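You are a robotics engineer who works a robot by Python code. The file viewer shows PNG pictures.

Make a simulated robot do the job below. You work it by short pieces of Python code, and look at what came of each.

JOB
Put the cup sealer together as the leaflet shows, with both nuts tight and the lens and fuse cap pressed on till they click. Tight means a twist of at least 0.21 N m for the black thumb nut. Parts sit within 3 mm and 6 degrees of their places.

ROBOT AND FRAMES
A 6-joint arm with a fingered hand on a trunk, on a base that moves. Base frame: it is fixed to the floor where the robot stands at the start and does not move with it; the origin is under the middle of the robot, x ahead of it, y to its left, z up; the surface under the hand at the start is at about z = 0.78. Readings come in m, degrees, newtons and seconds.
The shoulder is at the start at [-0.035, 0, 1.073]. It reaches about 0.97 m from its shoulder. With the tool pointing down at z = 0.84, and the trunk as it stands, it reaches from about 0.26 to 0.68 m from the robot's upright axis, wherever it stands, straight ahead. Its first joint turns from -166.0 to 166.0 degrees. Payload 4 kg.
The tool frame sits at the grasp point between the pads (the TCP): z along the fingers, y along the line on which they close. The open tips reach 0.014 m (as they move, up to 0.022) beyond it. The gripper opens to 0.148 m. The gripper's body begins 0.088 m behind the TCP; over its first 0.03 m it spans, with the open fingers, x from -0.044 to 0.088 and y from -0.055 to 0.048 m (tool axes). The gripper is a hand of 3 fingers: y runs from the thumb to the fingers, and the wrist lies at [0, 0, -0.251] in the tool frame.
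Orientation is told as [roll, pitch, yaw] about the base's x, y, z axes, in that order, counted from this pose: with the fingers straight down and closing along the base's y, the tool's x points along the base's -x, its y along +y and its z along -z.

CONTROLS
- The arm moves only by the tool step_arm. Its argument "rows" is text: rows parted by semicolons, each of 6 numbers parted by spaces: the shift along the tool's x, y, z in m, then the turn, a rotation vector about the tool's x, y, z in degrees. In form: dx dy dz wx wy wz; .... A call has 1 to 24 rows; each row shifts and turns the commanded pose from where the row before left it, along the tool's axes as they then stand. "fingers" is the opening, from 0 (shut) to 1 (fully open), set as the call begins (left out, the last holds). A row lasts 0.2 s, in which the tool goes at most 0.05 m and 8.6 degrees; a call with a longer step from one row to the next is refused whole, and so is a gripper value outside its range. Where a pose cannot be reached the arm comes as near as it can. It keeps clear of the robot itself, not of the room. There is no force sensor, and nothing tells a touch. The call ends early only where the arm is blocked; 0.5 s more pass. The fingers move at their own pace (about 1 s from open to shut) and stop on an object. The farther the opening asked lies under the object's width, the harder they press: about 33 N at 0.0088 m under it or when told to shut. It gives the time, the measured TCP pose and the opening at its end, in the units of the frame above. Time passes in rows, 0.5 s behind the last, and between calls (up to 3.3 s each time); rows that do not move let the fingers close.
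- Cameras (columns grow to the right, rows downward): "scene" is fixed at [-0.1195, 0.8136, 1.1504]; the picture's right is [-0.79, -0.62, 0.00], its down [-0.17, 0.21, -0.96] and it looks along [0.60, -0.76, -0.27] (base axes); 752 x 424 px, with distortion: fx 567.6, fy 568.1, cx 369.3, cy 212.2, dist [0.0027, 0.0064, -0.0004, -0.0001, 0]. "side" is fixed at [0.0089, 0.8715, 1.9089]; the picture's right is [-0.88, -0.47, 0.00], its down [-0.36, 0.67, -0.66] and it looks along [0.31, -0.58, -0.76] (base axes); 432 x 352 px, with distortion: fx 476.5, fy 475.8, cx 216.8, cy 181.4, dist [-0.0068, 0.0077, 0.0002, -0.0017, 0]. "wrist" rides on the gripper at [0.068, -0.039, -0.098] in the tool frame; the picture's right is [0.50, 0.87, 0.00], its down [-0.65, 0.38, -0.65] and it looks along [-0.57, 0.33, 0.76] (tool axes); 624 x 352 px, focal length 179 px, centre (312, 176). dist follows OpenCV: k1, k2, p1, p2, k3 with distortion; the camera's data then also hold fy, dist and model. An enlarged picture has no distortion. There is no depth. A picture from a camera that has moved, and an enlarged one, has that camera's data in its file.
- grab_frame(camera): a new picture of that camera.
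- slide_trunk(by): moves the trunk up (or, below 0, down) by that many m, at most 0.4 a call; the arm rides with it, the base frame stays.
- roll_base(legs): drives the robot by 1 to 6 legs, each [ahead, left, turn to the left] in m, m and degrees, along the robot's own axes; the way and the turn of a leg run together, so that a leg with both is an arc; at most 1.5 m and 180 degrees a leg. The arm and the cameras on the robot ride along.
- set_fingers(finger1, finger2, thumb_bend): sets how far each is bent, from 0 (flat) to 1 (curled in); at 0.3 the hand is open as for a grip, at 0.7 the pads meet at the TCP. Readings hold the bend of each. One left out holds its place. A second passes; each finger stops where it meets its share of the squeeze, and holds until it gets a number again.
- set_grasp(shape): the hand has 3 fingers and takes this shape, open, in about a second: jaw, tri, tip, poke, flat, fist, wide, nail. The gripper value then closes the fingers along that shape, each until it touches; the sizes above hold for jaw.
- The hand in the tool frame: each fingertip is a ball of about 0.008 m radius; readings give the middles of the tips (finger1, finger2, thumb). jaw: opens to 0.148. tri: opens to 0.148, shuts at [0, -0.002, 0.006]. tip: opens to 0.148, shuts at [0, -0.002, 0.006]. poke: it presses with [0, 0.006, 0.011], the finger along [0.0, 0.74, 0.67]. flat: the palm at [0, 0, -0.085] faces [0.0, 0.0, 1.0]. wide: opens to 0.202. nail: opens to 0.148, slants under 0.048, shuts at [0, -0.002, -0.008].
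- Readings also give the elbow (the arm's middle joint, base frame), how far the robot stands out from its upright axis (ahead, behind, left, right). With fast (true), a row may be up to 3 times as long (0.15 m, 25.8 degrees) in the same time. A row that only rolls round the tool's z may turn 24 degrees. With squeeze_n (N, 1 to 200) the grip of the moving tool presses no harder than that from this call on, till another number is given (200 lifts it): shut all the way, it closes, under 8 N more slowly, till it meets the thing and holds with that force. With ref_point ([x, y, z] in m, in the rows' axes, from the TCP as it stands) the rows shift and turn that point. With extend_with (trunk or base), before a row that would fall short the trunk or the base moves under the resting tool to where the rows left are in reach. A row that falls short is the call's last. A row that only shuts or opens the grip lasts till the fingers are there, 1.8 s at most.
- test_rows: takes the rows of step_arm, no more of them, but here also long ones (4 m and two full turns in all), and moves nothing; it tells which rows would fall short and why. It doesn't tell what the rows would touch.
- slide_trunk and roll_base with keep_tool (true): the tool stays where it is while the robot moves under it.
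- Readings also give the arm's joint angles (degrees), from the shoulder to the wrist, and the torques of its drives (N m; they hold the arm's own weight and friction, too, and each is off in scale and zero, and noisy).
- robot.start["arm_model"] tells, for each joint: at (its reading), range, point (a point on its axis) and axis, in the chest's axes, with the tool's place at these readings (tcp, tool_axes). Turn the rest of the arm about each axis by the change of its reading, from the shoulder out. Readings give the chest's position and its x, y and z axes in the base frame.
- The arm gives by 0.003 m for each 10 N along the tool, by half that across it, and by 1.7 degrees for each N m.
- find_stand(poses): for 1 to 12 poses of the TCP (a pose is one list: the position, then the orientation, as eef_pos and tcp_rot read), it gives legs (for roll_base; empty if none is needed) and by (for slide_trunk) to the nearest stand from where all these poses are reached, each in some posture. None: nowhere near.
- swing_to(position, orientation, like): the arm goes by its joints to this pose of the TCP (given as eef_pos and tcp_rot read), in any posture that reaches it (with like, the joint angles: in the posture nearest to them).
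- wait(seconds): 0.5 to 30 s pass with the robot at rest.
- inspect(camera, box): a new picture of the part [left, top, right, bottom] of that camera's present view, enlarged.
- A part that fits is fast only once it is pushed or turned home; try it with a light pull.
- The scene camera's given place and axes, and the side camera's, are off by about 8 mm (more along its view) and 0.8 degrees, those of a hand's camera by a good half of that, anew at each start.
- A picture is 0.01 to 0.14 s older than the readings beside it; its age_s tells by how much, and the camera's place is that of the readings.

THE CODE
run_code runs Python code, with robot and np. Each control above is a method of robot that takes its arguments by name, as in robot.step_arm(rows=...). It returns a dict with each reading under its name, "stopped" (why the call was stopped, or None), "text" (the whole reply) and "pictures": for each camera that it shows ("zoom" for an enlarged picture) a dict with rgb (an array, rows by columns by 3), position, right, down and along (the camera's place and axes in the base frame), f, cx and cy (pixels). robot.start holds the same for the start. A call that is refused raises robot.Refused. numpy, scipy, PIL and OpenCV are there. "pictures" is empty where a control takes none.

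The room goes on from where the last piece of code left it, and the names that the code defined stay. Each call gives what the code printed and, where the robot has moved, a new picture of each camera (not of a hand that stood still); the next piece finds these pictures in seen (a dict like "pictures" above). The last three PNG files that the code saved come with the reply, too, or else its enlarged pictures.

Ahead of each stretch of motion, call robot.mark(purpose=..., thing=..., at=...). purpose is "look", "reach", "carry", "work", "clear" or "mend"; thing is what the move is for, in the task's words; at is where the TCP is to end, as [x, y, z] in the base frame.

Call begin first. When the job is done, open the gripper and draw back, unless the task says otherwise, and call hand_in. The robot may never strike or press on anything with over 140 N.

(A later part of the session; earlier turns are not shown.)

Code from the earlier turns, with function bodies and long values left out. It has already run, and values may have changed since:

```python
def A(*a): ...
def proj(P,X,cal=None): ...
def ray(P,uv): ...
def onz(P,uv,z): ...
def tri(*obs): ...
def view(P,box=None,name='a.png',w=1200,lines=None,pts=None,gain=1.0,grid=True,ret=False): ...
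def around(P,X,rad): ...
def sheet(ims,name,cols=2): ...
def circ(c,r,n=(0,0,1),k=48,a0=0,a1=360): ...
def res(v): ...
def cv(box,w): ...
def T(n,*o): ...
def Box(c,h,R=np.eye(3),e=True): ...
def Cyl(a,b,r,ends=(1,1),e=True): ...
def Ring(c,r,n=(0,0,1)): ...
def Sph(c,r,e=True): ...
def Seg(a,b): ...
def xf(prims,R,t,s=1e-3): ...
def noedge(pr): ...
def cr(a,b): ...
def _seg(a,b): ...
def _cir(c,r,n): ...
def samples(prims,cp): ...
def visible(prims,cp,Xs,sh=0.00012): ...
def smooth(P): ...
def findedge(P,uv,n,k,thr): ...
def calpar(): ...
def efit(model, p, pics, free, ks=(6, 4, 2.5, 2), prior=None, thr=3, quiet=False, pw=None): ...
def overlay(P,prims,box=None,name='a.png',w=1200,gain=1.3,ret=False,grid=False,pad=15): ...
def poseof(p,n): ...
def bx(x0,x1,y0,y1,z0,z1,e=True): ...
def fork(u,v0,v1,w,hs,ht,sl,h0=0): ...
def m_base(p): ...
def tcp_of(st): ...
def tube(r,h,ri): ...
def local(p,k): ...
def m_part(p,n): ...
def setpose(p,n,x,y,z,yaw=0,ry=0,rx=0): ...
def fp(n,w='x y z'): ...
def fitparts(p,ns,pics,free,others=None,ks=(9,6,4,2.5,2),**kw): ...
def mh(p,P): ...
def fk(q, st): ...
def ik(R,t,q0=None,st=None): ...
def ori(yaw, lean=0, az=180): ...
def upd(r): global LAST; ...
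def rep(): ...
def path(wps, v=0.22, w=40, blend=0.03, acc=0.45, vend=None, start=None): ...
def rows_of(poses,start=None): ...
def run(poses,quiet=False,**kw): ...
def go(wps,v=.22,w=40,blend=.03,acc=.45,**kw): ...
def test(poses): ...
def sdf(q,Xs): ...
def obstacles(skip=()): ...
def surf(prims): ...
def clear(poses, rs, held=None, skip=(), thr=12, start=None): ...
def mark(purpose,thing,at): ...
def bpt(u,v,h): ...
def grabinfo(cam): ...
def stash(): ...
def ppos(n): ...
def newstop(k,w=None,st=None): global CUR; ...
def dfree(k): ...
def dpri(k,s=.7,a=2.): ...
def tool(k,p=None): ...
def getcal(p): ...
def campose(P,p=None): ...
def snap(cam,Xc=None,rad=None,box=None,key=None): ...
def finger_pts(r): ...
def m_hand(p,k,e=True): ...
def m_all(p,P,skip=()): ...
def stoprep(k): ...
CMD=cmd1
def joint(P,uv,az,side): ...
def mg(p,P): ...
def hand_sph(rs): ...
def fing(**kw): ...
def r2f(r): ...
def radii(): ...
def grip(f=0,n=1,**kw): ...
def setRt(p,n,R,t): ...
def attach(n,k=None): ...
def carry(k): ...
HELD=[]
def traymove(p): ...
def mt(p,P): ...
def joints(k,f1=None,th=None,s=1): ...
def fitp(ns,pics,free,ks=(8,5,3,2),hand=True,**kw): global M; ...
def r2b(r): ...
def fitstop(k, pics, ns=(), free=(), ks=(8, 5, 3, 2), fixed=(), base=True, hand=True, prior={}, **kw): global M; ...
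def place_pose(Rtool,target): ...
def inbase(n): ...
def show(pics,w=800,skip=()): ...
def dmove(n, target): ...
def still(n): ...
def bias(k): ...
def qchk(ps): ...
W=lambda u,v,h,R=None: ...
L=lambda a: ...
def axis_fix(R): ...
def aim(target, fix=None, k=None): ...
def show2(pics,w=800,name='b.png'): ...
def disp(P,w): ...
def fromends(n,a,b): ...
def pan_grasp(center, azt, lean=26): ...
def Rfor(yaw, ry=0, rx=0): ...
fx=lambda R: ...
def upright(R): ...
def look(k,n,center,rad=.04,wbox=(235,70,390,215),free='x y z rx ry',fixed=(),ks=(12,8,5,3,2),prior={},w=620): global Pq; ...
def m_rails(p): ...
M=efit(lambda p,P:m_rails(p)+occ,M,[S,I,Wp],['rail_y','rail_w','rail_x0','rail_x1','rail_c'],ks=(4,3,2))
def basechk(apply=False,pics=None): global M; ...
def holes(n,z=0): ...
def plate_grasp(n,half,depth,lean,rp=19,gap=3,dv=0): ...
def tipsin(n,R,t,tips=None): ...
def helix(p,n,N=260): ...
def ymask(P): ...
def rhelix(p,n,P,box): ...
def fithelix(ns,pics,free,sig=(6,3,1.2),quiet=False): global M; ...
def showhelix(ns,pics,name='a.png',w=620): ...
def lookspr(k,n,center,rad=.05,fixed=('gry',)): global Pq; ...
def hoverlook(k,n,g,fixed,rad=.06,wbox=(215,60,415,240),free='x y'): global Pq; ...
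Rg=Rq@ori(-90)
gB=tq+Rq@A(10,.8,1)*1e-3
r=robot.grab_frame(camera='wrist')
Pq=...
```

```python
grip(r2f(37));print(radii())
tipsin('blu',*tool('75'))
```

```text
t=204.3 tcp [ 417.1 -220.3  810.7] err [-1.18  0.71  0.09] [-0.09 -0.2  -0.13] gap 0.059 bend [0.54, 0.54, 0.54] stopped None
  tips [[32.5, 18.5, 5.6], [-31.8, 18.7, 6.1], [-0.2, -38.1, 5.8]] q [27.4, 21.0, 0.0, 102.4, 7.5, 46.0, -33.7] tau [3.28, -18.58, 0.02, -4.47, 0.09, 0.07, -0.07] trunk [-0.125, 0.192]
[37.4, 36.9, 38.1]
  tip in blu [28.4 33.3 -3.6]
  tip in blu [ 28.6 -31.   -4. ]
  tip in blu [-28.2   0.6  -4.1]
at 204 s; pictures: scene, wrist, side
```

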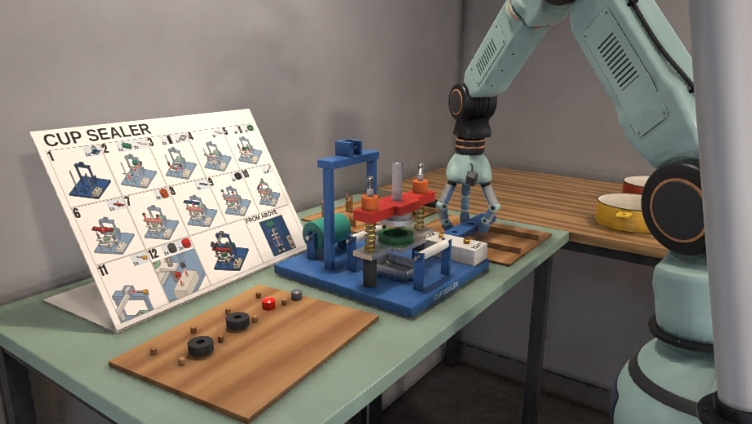

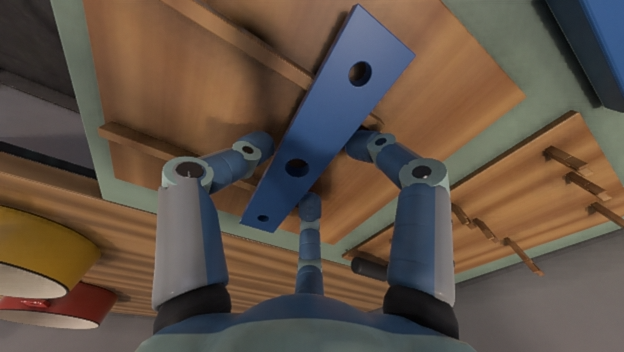

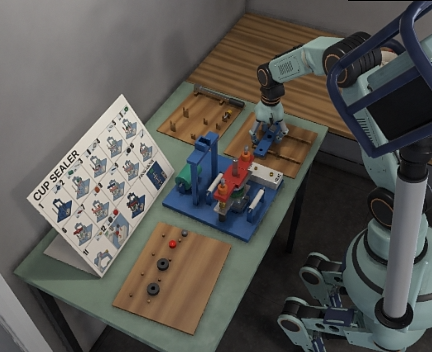

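```python
run([(CMD['t']+A(0,-.0005,-.0025),CMD['R'])],quiet=True)
fing(finger1=r2b(29),finger2=r2b(29),thumb_bend=r2b(21));print(radii())
look('76','blu',ppos('blu')+A(0,0,.02),rad=.1,wbox=(180,40,450,280),free='x y z yaw rx ry',ks=(25,16,12,8,5,3,2))
tipsin('blu',*tool('76'))
```

```text
t=205.9 tcp [ 418.4 -220.8  808.9] err [0.12 0.71 0.79] [-0.1  -0.1  -0.13] gap 0.0382 bend [0.57, 0.57, 0.61] stopped None
  tips [[26.6, 18.0, 7.1], [-26.8, 18.7, 5.8], [-0.3, -27.8, 8.4]] q [27.4, 21.3, 0.0, 102.2, 7.5, 46.0, -33.8] tau [2.81, -18.49, 0.38, -4.78, 0.22, -0.24, -0.01] trunk [-0.125, 0.192]
[32.1, 32.7, 27.8]
d0@76=0.54(0.16) d1@76=-0.03(0.27) d2@76=-0.54(0.20) d3@76=-0.23(1.65) d4@76=0.14(1.96) d5@76=1.08(1.41) blu_x=413.14(0.15) blu_y=-222.17(0.26) blu_z=808.32(0.16) blu_yaw=2.11(0.08) blu_rx=-0.02(0.09) blu_ry=0.15(0.40) [(232, 0.55), (189, 0.37), (236, 0.26)]
76 true-cmd [-0.08 -0.6   0.34] [-0.09 -0.14 -0.06] | -eef [-0.19 -1.31 -0.44] [ 0.01 -0.03  0.07] | -cam [ 1.28  1.24 -0.64] [-0.04  0.05  0.06]
blu in base [  23.18 -298.82    9.58] yaw,ry,rx [ 1.91  0.15 -0.02]
  tip in blu [23.3 26.3 -6.9]
  tip in blu [ 23.6 -27.1  -5.5]
  tip in blu [-22.7  -0.2  -8.4]
at 206 s; pictures: scene, wrist, side, a.png
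```

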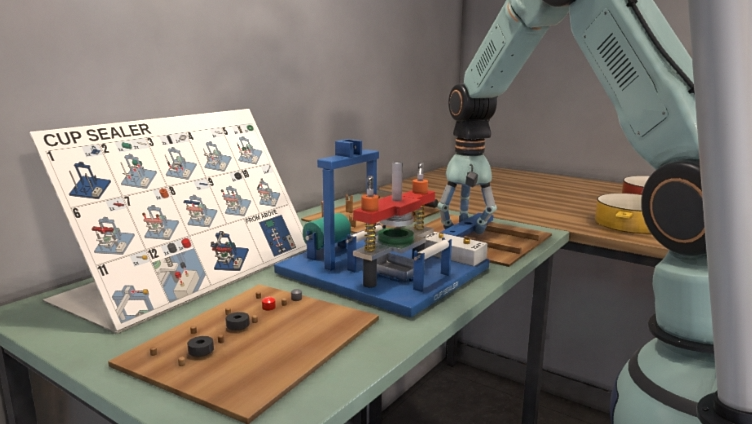

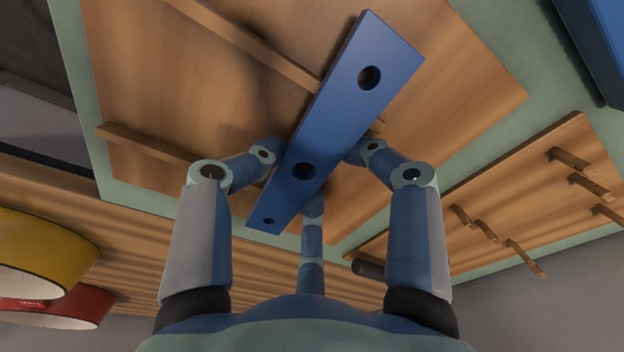

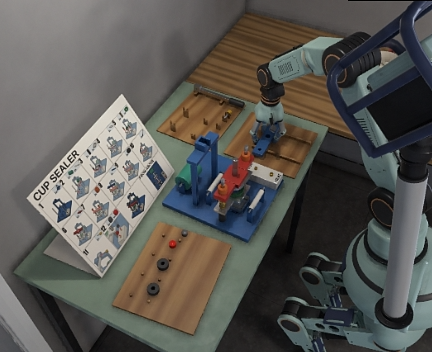

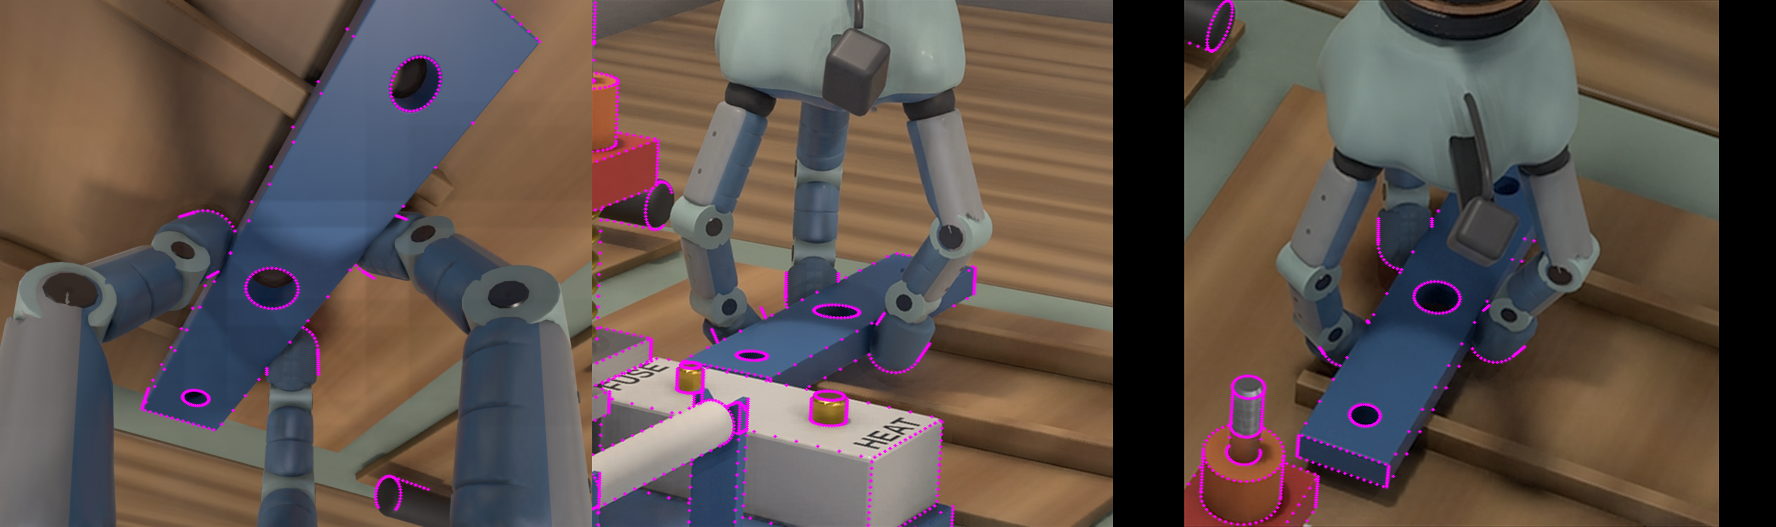

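```python
attach('blu','76');h0=HELD[2].copy();print(h0*1e3)
mark('carry','blue bar',bpt(5,0,156))
go([(CMD['t']+A(0,0,.025),None)],v=.05)
look('77','blu',ppos('blu')+A(0,0,.04),rad=.1,wbox=(180,40,450,280),free='x y z yaw rx ry',ks=(25,16,12,8,5,3,2))
tipsin('blu',*tool('77'));show(Pq)
```

```text
[ 0.0859 -5.0691  0.1256]
t=207.0 tcp [ 419.6 -222.6  832.5] err [ 1.32 -1.09 -0.61] [-0.09 -0.2  -0.13] gap 0.0382 bend [0.57, 0.57, 0.61] stopped None
  tips [[26.6, 18.0, 7.1], [-26.8, 18.7, 5.8], [-0.3, -27.8, 8.4]] q [27.7, 19.1, 0.0, 101.3, 7.3, 49.0, -33.5] tau [3.48, -19.4, 0.2, -5.51, 0.17, 0.03, -0.04] trunk [-0.125, 0.192]
d0@77=-0.43(0.15) d1@77=0.21(0.26) d2@77=0.58(0.19) d3@77=-0.44(1.62) d4@77=0.18(1.96) d5@77=0.69(1.36) blu_x=413.55(0.15) blu_y=-222.46(0.26) blu_z=832.35(0.14) blu_yaw=1.95(0.08) blu_rx=-0.07(0.08) blu_ry=-0.04(0.37) [(231, 0.48), (230, 0.42), (236, 0.27)]
77 true-cmd [ 0.35 -0.87 -0.64] [-0.12 -0.2  -0.07] | -eef [-0.96  0.21 -0.03] [-0.02 -0.    0.06] | -cam [0.11 0.21 1.2 ] [-0.03  0.02  0.02]
in hand [ 0.0697 -5.0871  0.1017]
blu in base [  23.59 -299.12   33.61] yaw,ry,rx [ 1.75 -0.04 -0.07]
  tip in blu [23.2 26.4 -7. ]
  tip in blu [ 23.7 -27.   -5.6]
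  tip in blu [-22.7  -0.3  -8.4]
at 207 s; pictures: scene, wrist, side, a.png, b.png
```

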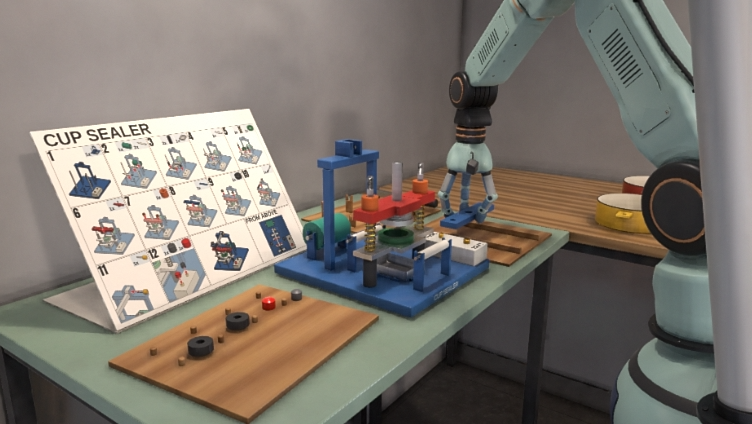

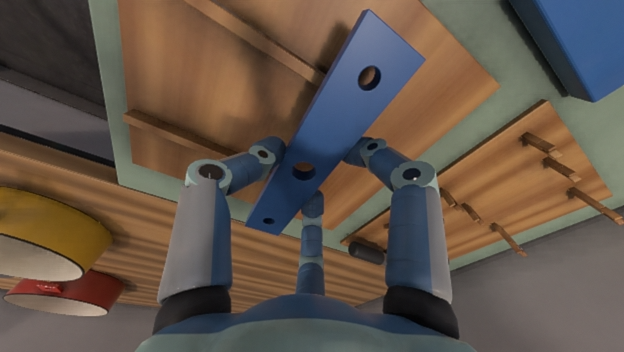

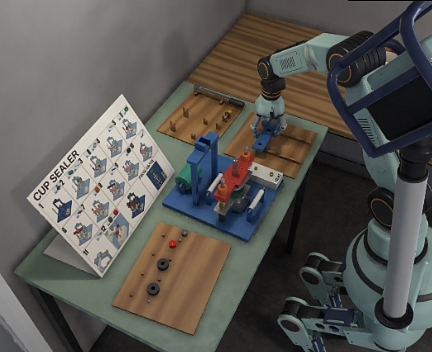

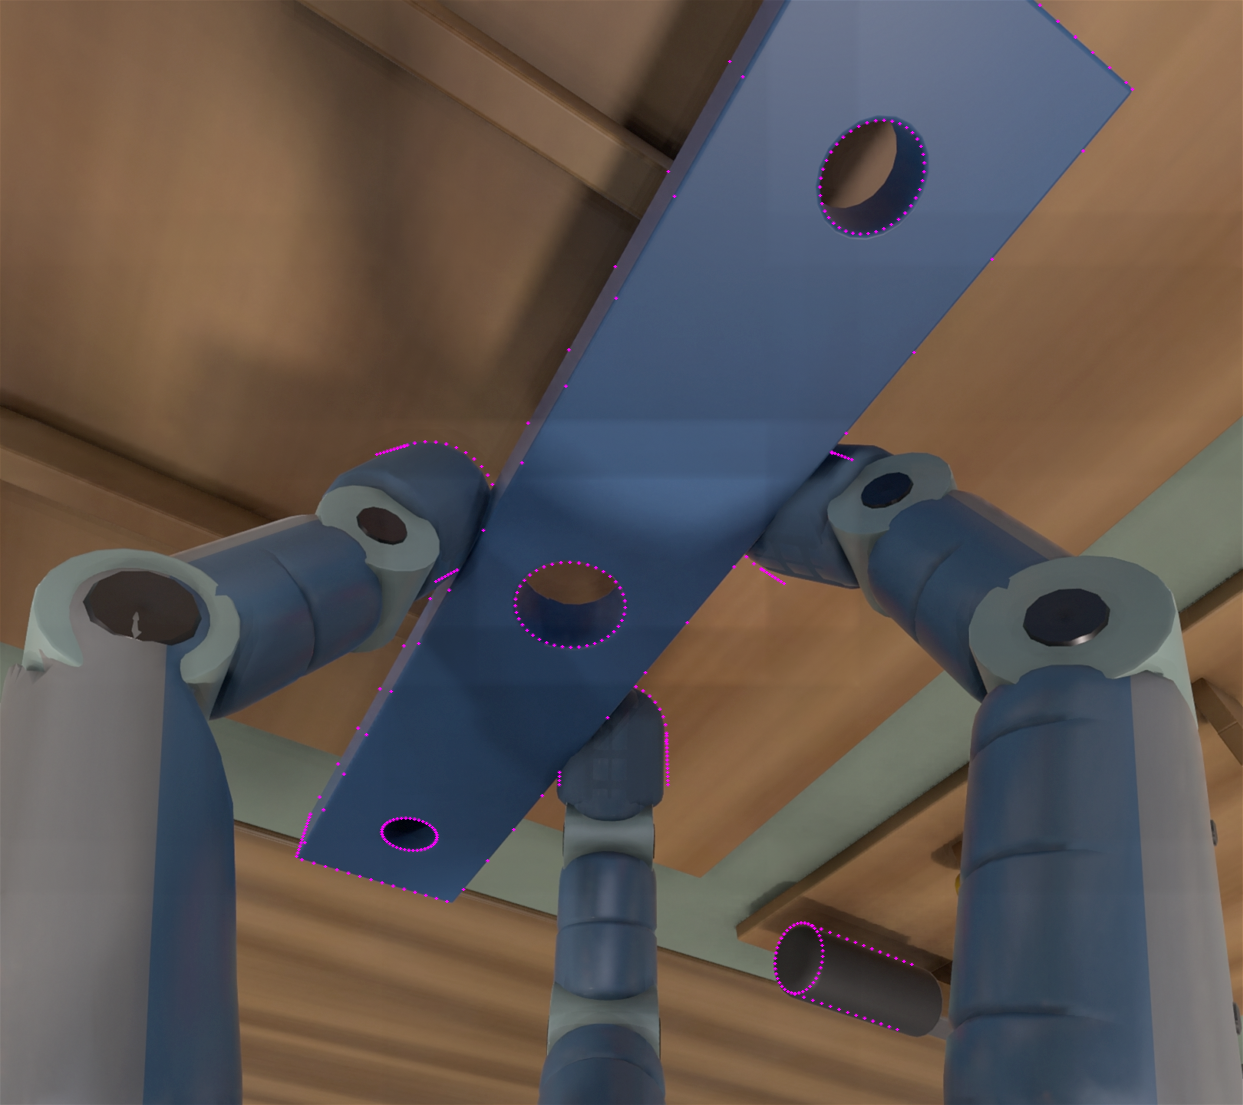

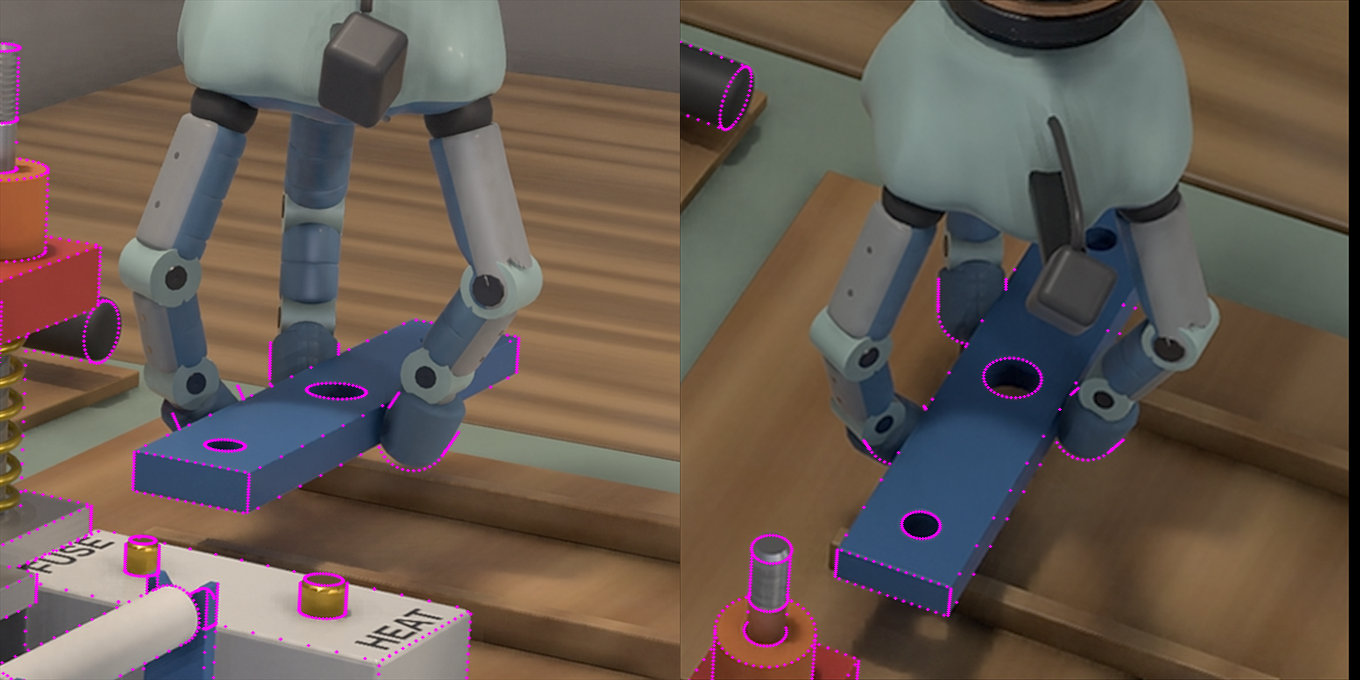

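```python
BIAS=A(-.2,0,-.3)*1e-3;Rp=Rfor(0);c0=CMD['t'].copy()
ps=path([(W(12,-250,185),Rp),(W(0,-170,220),Rp),(W(0,0,220),Rp),(W(0,0,202),Rp,.06)],v=.15,blend=[.04,.04,.015],acc=.25)
clear([(t+BIAS,R) for t,R in ps],radii(),HELD,thr=22);qchk(ps)
run(ps)
look('78','blu',bpt(0,0,190),rad=.1,wbox=(180,20,450,280),free='x y z yaw rx ry',fixed=['red','gry','slA','slB'],ks=(12,8,5,3,2));holes('blu',-12);inbase('red');show(Pq)
```

```text
rows 18 near: ['red/pad270 8.5 @18.0', 'red/HELD 11.5 @18.0']
q min [-12.  -4.  -0.  97.  -3.  50. -33.   0.] max [ 28.  18.   0. 101.   7.  72.  13.   0.] max step [5. 3. 0. 1. 1. 4. 5. 0.]
t=211.0 tcp [ 394.2   76.7 1000.4] err [ 0.02  0.21 -0.75] [-0.04  0.07 -0.11] gap 0.0381 bend [0.57, 0.57, 0.61] stopped None
  tips [[26.6, 18.0, 7.1], [-26.8, 18.7, 5.8], [-0.3, -27.8, 8.4]] q [-12.0, -2.1, 0.0, 101.2, -2.8, 69.2, 13.0] tau [1.87, -14.74, 0.23, -6.38, 0.22, -0.04, -0.05] trunk [-0.125, 0.192]
d0@78=0.38(0.08) d1@78=0.12(0.10) d2@78=0.30(0.09) d3@78=0.19(0.66) d4@78=0.46(0.58) d5@78=0.33(0.51) blu_x=389.22(0.09) blu_y=76.16(0.10) blu_z=1000.71(0.07) blu_yaw=0.06(0.05) blu_rx=-0.01(0.05) blu_ry=-0.32(0.30) [(1340, 0.68), (233, 0.39), (241, 0.29)]
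78 true-cmd [ 0.11 -0.43 -0.24] [-0.03  0.06 -0.1 ] | -eef [ 0.09 -0.64  0.51] [ 0.01 -0.01  0.01] | -cam [0.67 0.88 0.08] [0.01 0.06 0.03]
in hand [ 0.0809 -5.0632  0.1971]
blu in base [  0.33  -0.41 201.97] yaw,ry,rx [-0.14 -0.32 -0.01]
hole [  0.57  -0.42 189.95]
hole [  0.22  -0.42 189.98]
red in base [ -0.38  -0.1  123.53] yaw,ry,rx [ 0.05 -0.2  -0.02]
at 211 s; pictures: scene, wrist, side, a.png, b.png
```

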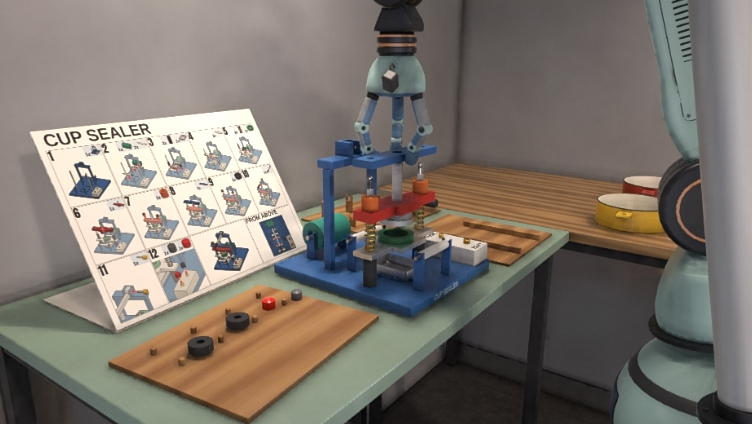

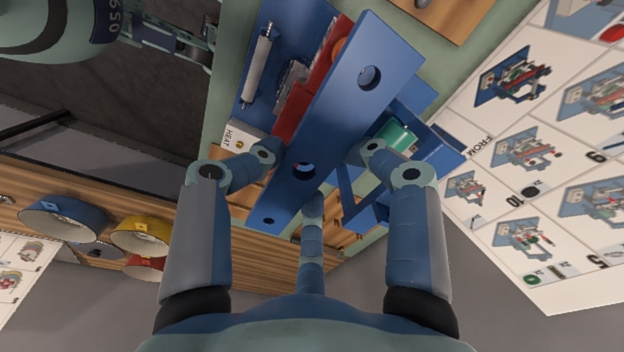

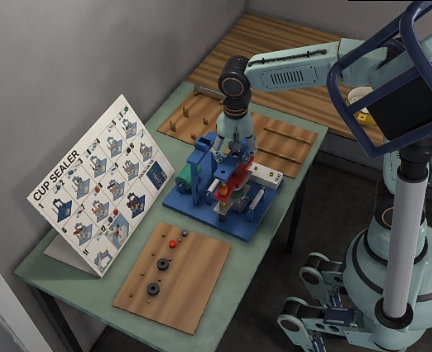

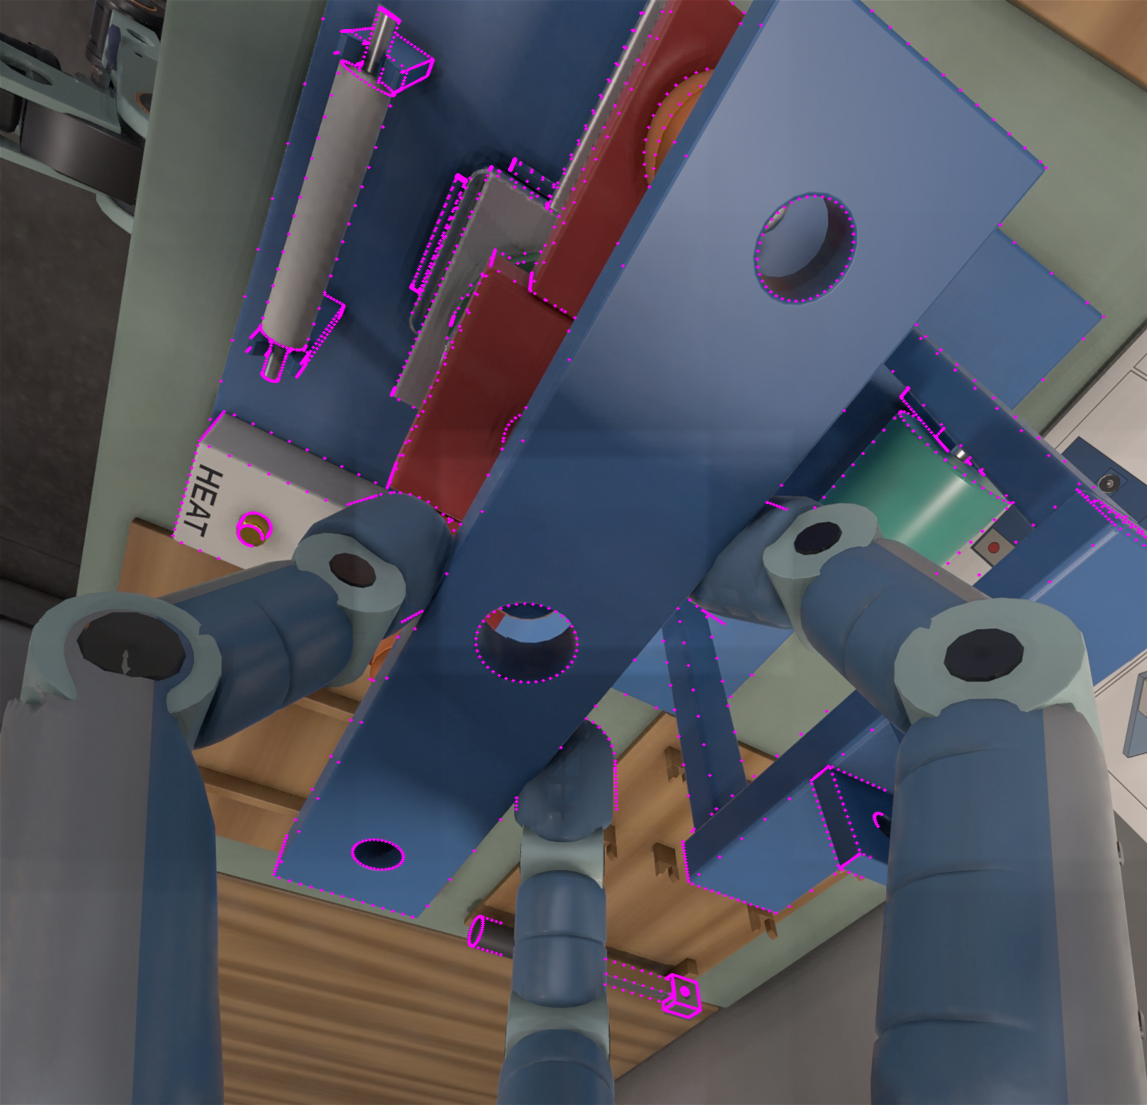

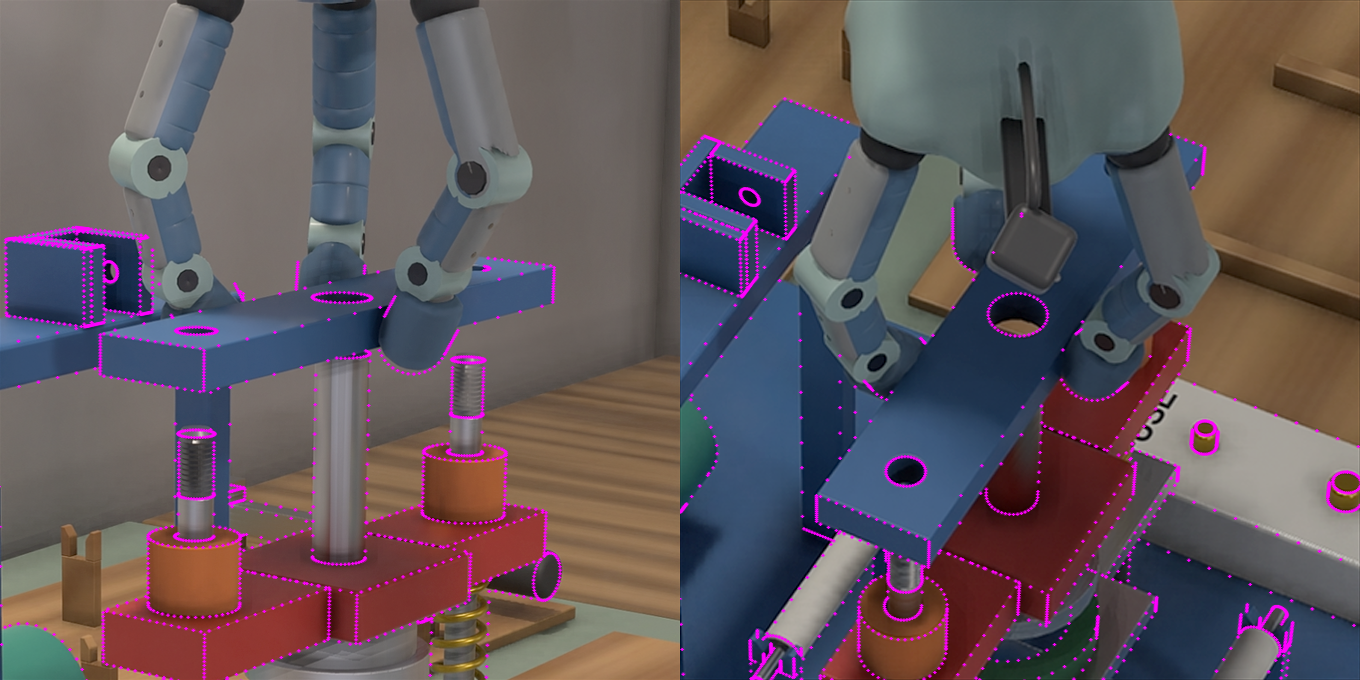

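```python
t1,R1=aim((-.3,-.05,200),lambda R:Rfor(0));t2,_=aim((-.3,-.05,191),lambda R:Rfor(0))
go([(t1,R1),(t2,R1)],v=.02,blend=.001)
look('79','blu',bpt(0,0,185),rad=.1,wbox=(180,20,450,280),free='x y z yaw rx ry',fixed=['red','gry','slA','slB'],ks=(12,8,5,3,2));holes('blu',-12);tipsin('blu',*tool('79'))
```

```text
t=211.9 tcp [394.2  76.6 991.7] err [ 0.65 -0.27  1.54] [-0.06 -0.26 -0.26] gap 0.0381 bend [0.57, 0.57, 0.61] stopped None
  tips [[26.6, 18.0, 7.1], [-26.8, 18.7, 5.8], [-0.3, -27.8, 8.4]] q [-12.0, -1.7, 0.0, 102.5, -2.8, 67.5, 13.1] tau [1.1, -14.04, 0.31, -5.99, 0.14, -0.04, -0.01] trunk [-0.125, 0.192]
d0@79=0.17(0.08) d1@79=0.25(0.10) d2@79=-0.43(0.09) d3@79=0.60(0.72) d4@79=-0.20(0.60) d5@79=-0.14(0.54) blu_x=388.63(0.09) blu_y=76.66(0.10) blu_z=989.86(0.07) blu_yaw=0.09(0.05) blu_rx=-0.00(0.05) blu_ry=-0.28(0.30) [(1213, 0.67), (229, 0.44), (241, 0.23)]
79 true-cmd [ 0.17 -0.31 -0.07] [-0.03 -0.3  -0.24] | -eef [-0.48 -0.04 -1.61] [ 0.03 -0.04  0.02] | -cam [0.82 0.55 0.75] [ 0.04  0.02 -0.03]
in hand [ 0.0855 -5.0884  0.2144]
blu in base [ -0.26   0.09 191.12] yaw,ry,rx [-0.12 -0.28 -0.  ]
hole [ -0.05   0.09 179.12]
hole [ -0.35   0.09 179.13]
  tip in blu [23.2 26.4 -7. ]
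  tip in blu [ 23.6 -27.   -5.6]
  tip in blu [-22.7  -0.3  -8.1]
at 212 s; pictures: scene, wrist, side, a.png
```

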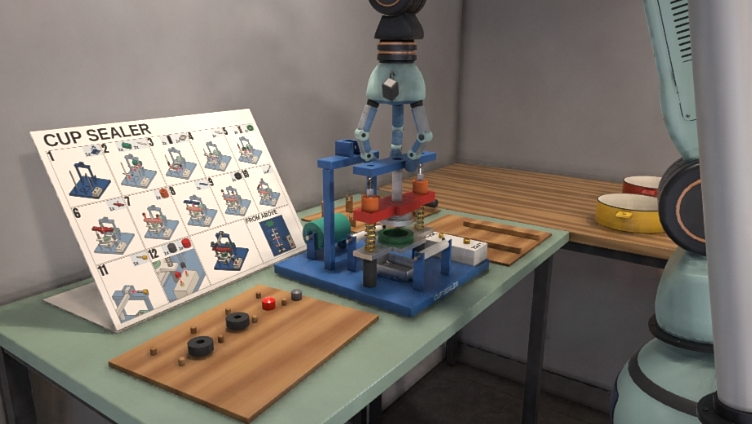

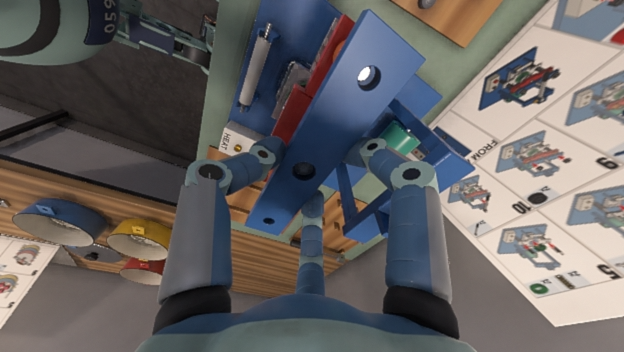

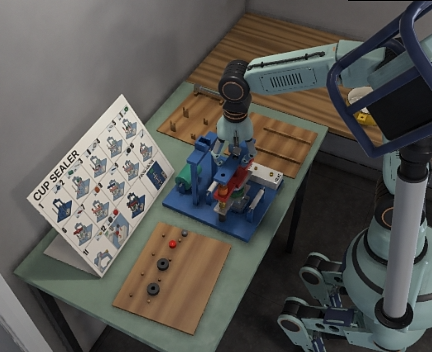

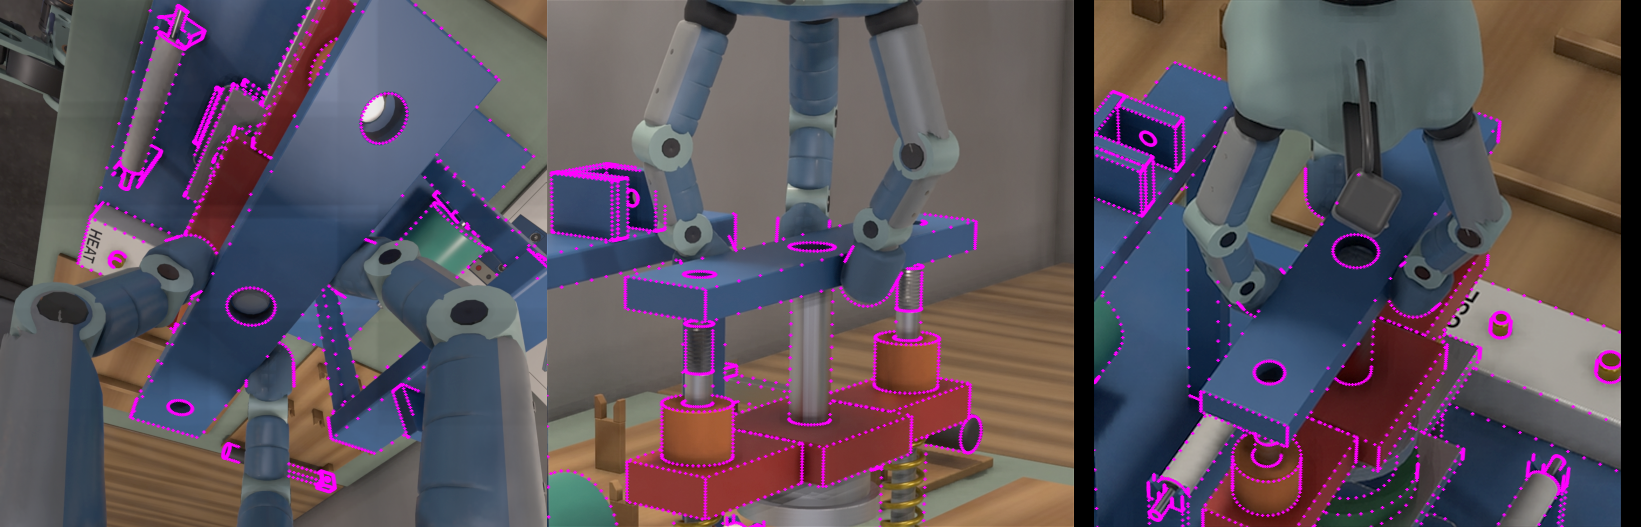

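```python
t1,R1=aim((-.1,0,180));t2,_=aim((-.1,0,156.6))
go([(t1,R1,.02),(t2,R1,.03)],blend=.001)
look('80','blu',bpt(0,0,160),rad=.1,wbox=(180,20,450,280),free='x y z yaw rx ry',fixed=['red','gry','slA','slB'],ks=(12,8,5,3,2));holes('blu',-12);tipsin('blu',*tool('80'))
```

```text
t=213.8 tcp [394.8  77.2 956. ] err [1.09 0.43 0.37] [-0.06 -0.26 -0.26] gap 0.0379 bend [0.57, 0.57, 0.61] stopped None
  tips [[26.2, 18.1, 7.4], [-26.8, 18.7, 5.8], [-0.3, -27.8, 8.4]] q [-11.8, -0.1, 0.0, 106.3, -2.9, 62.1, 13.1] tau [1.24, -15.04, 0.35, -6.0, 0.15, 0.16, -0.04] trunk [-0.125, 0.192]
d0@80=-0.62(0.05) d1@80=0.07(0.05) d2@80=-0.21(0.09) d3@80=0.36(0.56) d4@80=-0.20(0.53) d5@80=0.67(0.49) blu_x=388.34(0.07) blu_y=76.57(0.07) blu_z=955.73(0.08) blu_yaw=0.22(0.05) blu_rx=0.04(0.05) blu_ry=-0.29(0.34) [(1208, 0.71), (186, 0.53), (209, 0.22)]
80 true-cmd [-0.27 -0.32  0.39] [-0.01 -0.29 -0.22] | -eef [-1.37 -0.74  0.02] [ 0.04 -0.03  0.04] | -cam [ 0.14  0.89 -0.44] [-0.    0.01  0.04]
in hand [ 0.0968 -5.0922  0.2809]
blu in base [ -0.55   0.   156.99] yaw,ry,rx [ 0.02 -0.29  0.04]
hole [ -0.51   0.01 145.04]
hole [ -0.47   0.01 144.93]
  tip in blu [23.3 25.9 -7.2]
  tip in blu [ 23.6 -27.1  -5.5]
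  tip in blu [-22.7  -0.3  -8.1]
at 214 s; pictures: scene, wrist, side, a.png
```

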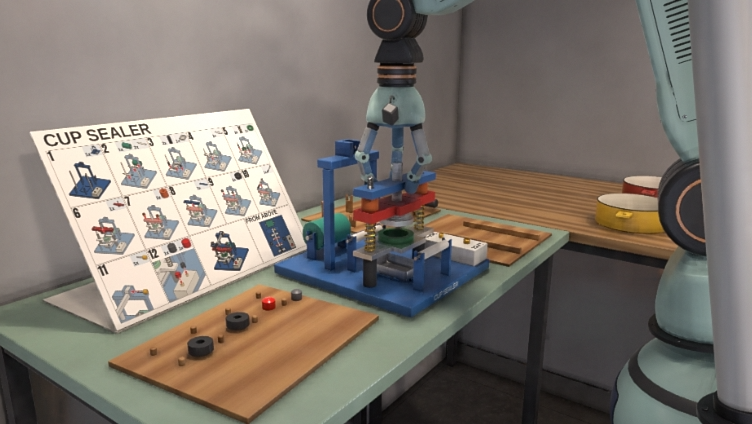

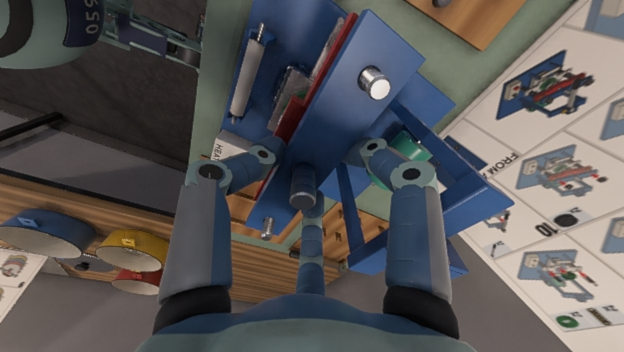

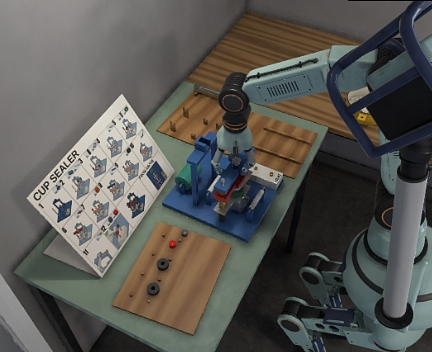

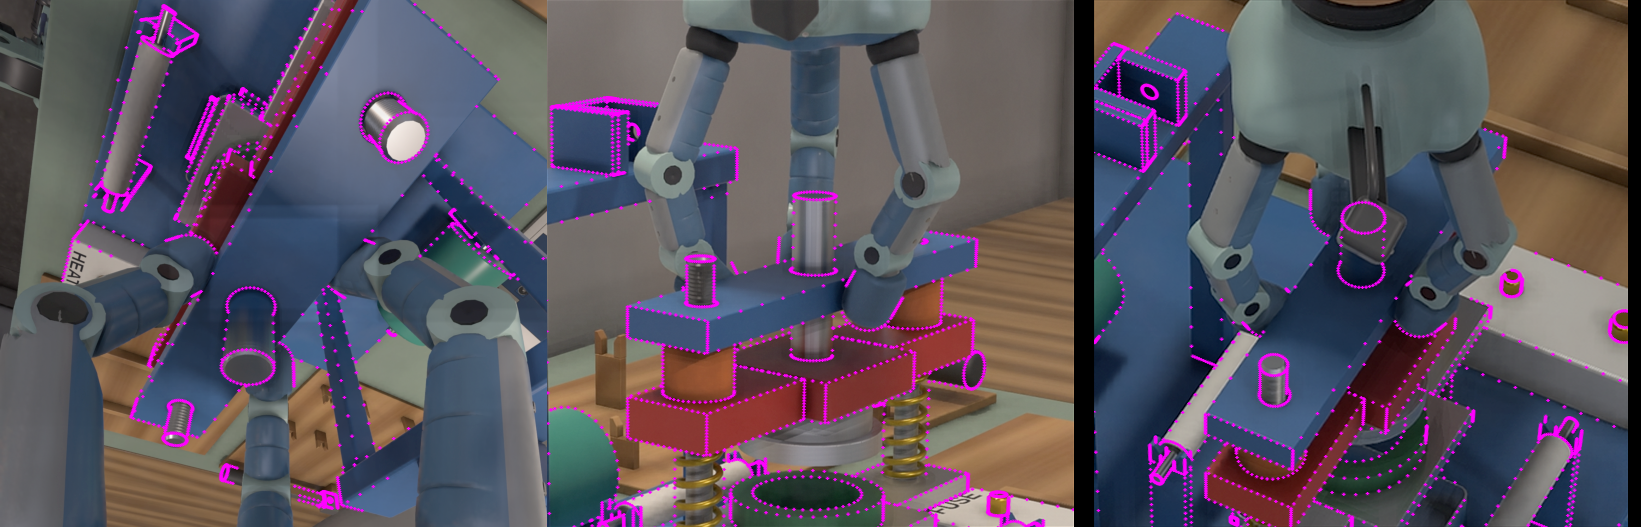

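```python
mark('clear','blue bar',CMD['t'])
grip(r2f(46));HELD.clear()
look('81','blu',bpt(0,0,160),rad=.1,wbox=(180,20,450,280),free='x y z yaw rx ry',fixed=['red','gry','slA','slB'],ks=(12,8,5,3,2))
gN=ppos('nutB')+A(0,0,.0145);print(gN)
for y in(25,35,45,55,65): print(y,end=' ');clear([(gN,ori(y))],30,start=(gN,ori(y)),thr=15)
Rg=ori(45);c0=CMD['t'].copy()
ps=path([(c0+A(0,0,.03),None,.12),(bpt(0,0,225),ori(-85)),(bpt(15,140,225),ori(-20)),(gN+A(-.005,-.02,.12),Rg),(gN+A(0,0,.03),Rg)],w=42,blend=[.01,.02,.06,.03])
clear(ps,radii(),thr=20);qchk(ps)
Pn=[snap('scene',ppos('nutB')+A(0,0,.005),.03,key='a1'),snap('scene',ppos('nutA')+A(0,0,.005),.03,key='a2'),snap('scene',bpt(0,70,165),.025,key='a3'),snap('scene',bpt(0,-70,165),.025,key='a4')]
sheet([view(P,w=600,ret=True,gain=1.8) for P in Pn],'b.png',2)
```

```text
t=215.1 tcp [394.7  77.2 956. ] err [0.99 0.43 0.37] [-0.06 -0.26 -0.26] gap 0.0769 bend [0.49, 0.49, 0.49] stopped None
  tips [[39.5, 23.7, 6.2], [-39.7, 23.3, 5.6], [0.3, -45.3, 6.3]] q [-11.8, -0.1, 0.0, 106.3, -2.9, 62.1, 13.1] tau [1.35, -13.63, 0.39, -5.72, 0.18, 0.0, -0.04] trunk [-0.125, 0.192]
d0@81=-0.61(0.05) d1@81=0.05(0.05) d2@81=-0.20(0.08) d3@81=0.40(0.52) d4@81=-0.61(0.49) d5@81=0.67(0.48) blu_x=388.48(0.07) blu_y=76.52(0.06) blu_z=954.31(0.08) blu_yaw=0.24(0.05) blu_rx=-0.01(0.06) blu_ry=0.10(0.33) [(1381, 0.77), (167, 0.54), (217, 0.3)]
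81 true-cmd [-0.34 -0.35  0.4 ] [-0.01 -0.31 -0.23] | -eef [-1.33 -0.77  0.03] [ 0.04 -0.05  0.03] | -cam [ 0.11  0.88 -0.43] [ 0.   -0.02  0.05]
blu in base [ -0.41  -0.05 155.58] yaw,ry,rx [ 0.03  0.1  -0.01]
[0.4592 0.3534 0.8038]
25 rows 1 near: ['table/pad30 0.5 @0.5', 'nutB/pad150 6.2 @1.0', 'peg3/pad270 6.4 @1.0', 'peg4/pad150 11.2 @1.0']
35 rows 1 near: ['table/pad30 0.5 @0.5', 'nutB/pad30 6.2 @1.0', 'peg3/pad270 10.8 @1.0', 'peg2/pad270 11.7 @1.0', 'peg4/pad150 12.5 @0.5']
45 rows 1 near: ['table/pad30 0.5 @0.5', 'nutB/pad270 6.2 @1.0', 'peg2/pad270 6.6 @0.5', 'peg5/pad150 11.5 @1.0']
55 rows 1 near: ['table/pad30 0.5 @0.5', 'peg2/pad270 2.5 @0.5', 'peg5/pad150 6.1 @1.0', 'nutB/pad270 6.2 @1.0', 'peg3/pad30 11.2 @1.0']
65 rows 1 near: ['table/pad30 0.5 @0.5', 'peg2/pad270 0.5 @0.5', 'peg5/pad150 1.3 @0.5', 'nutB/pad150 6.2 @1.0', 'peg3/pad30 6.7 @0.5']
rows 22 near: ['blu/pad150 1.1 @0.5', 'slA/pad30 19.8 @0.5', 'slB/pad150 19.9 @0.5']
q min [-37.  -3.  -0.  74.  -8.  61. -95.   0.] max [-12.  34.   0. 105.  -3.  75.  12.   0.] max step [3. 3. 0. 3. 1. 4. 7. 0.]
at 215 s; pictures: scene, wrist, side, a.png, b.png
```

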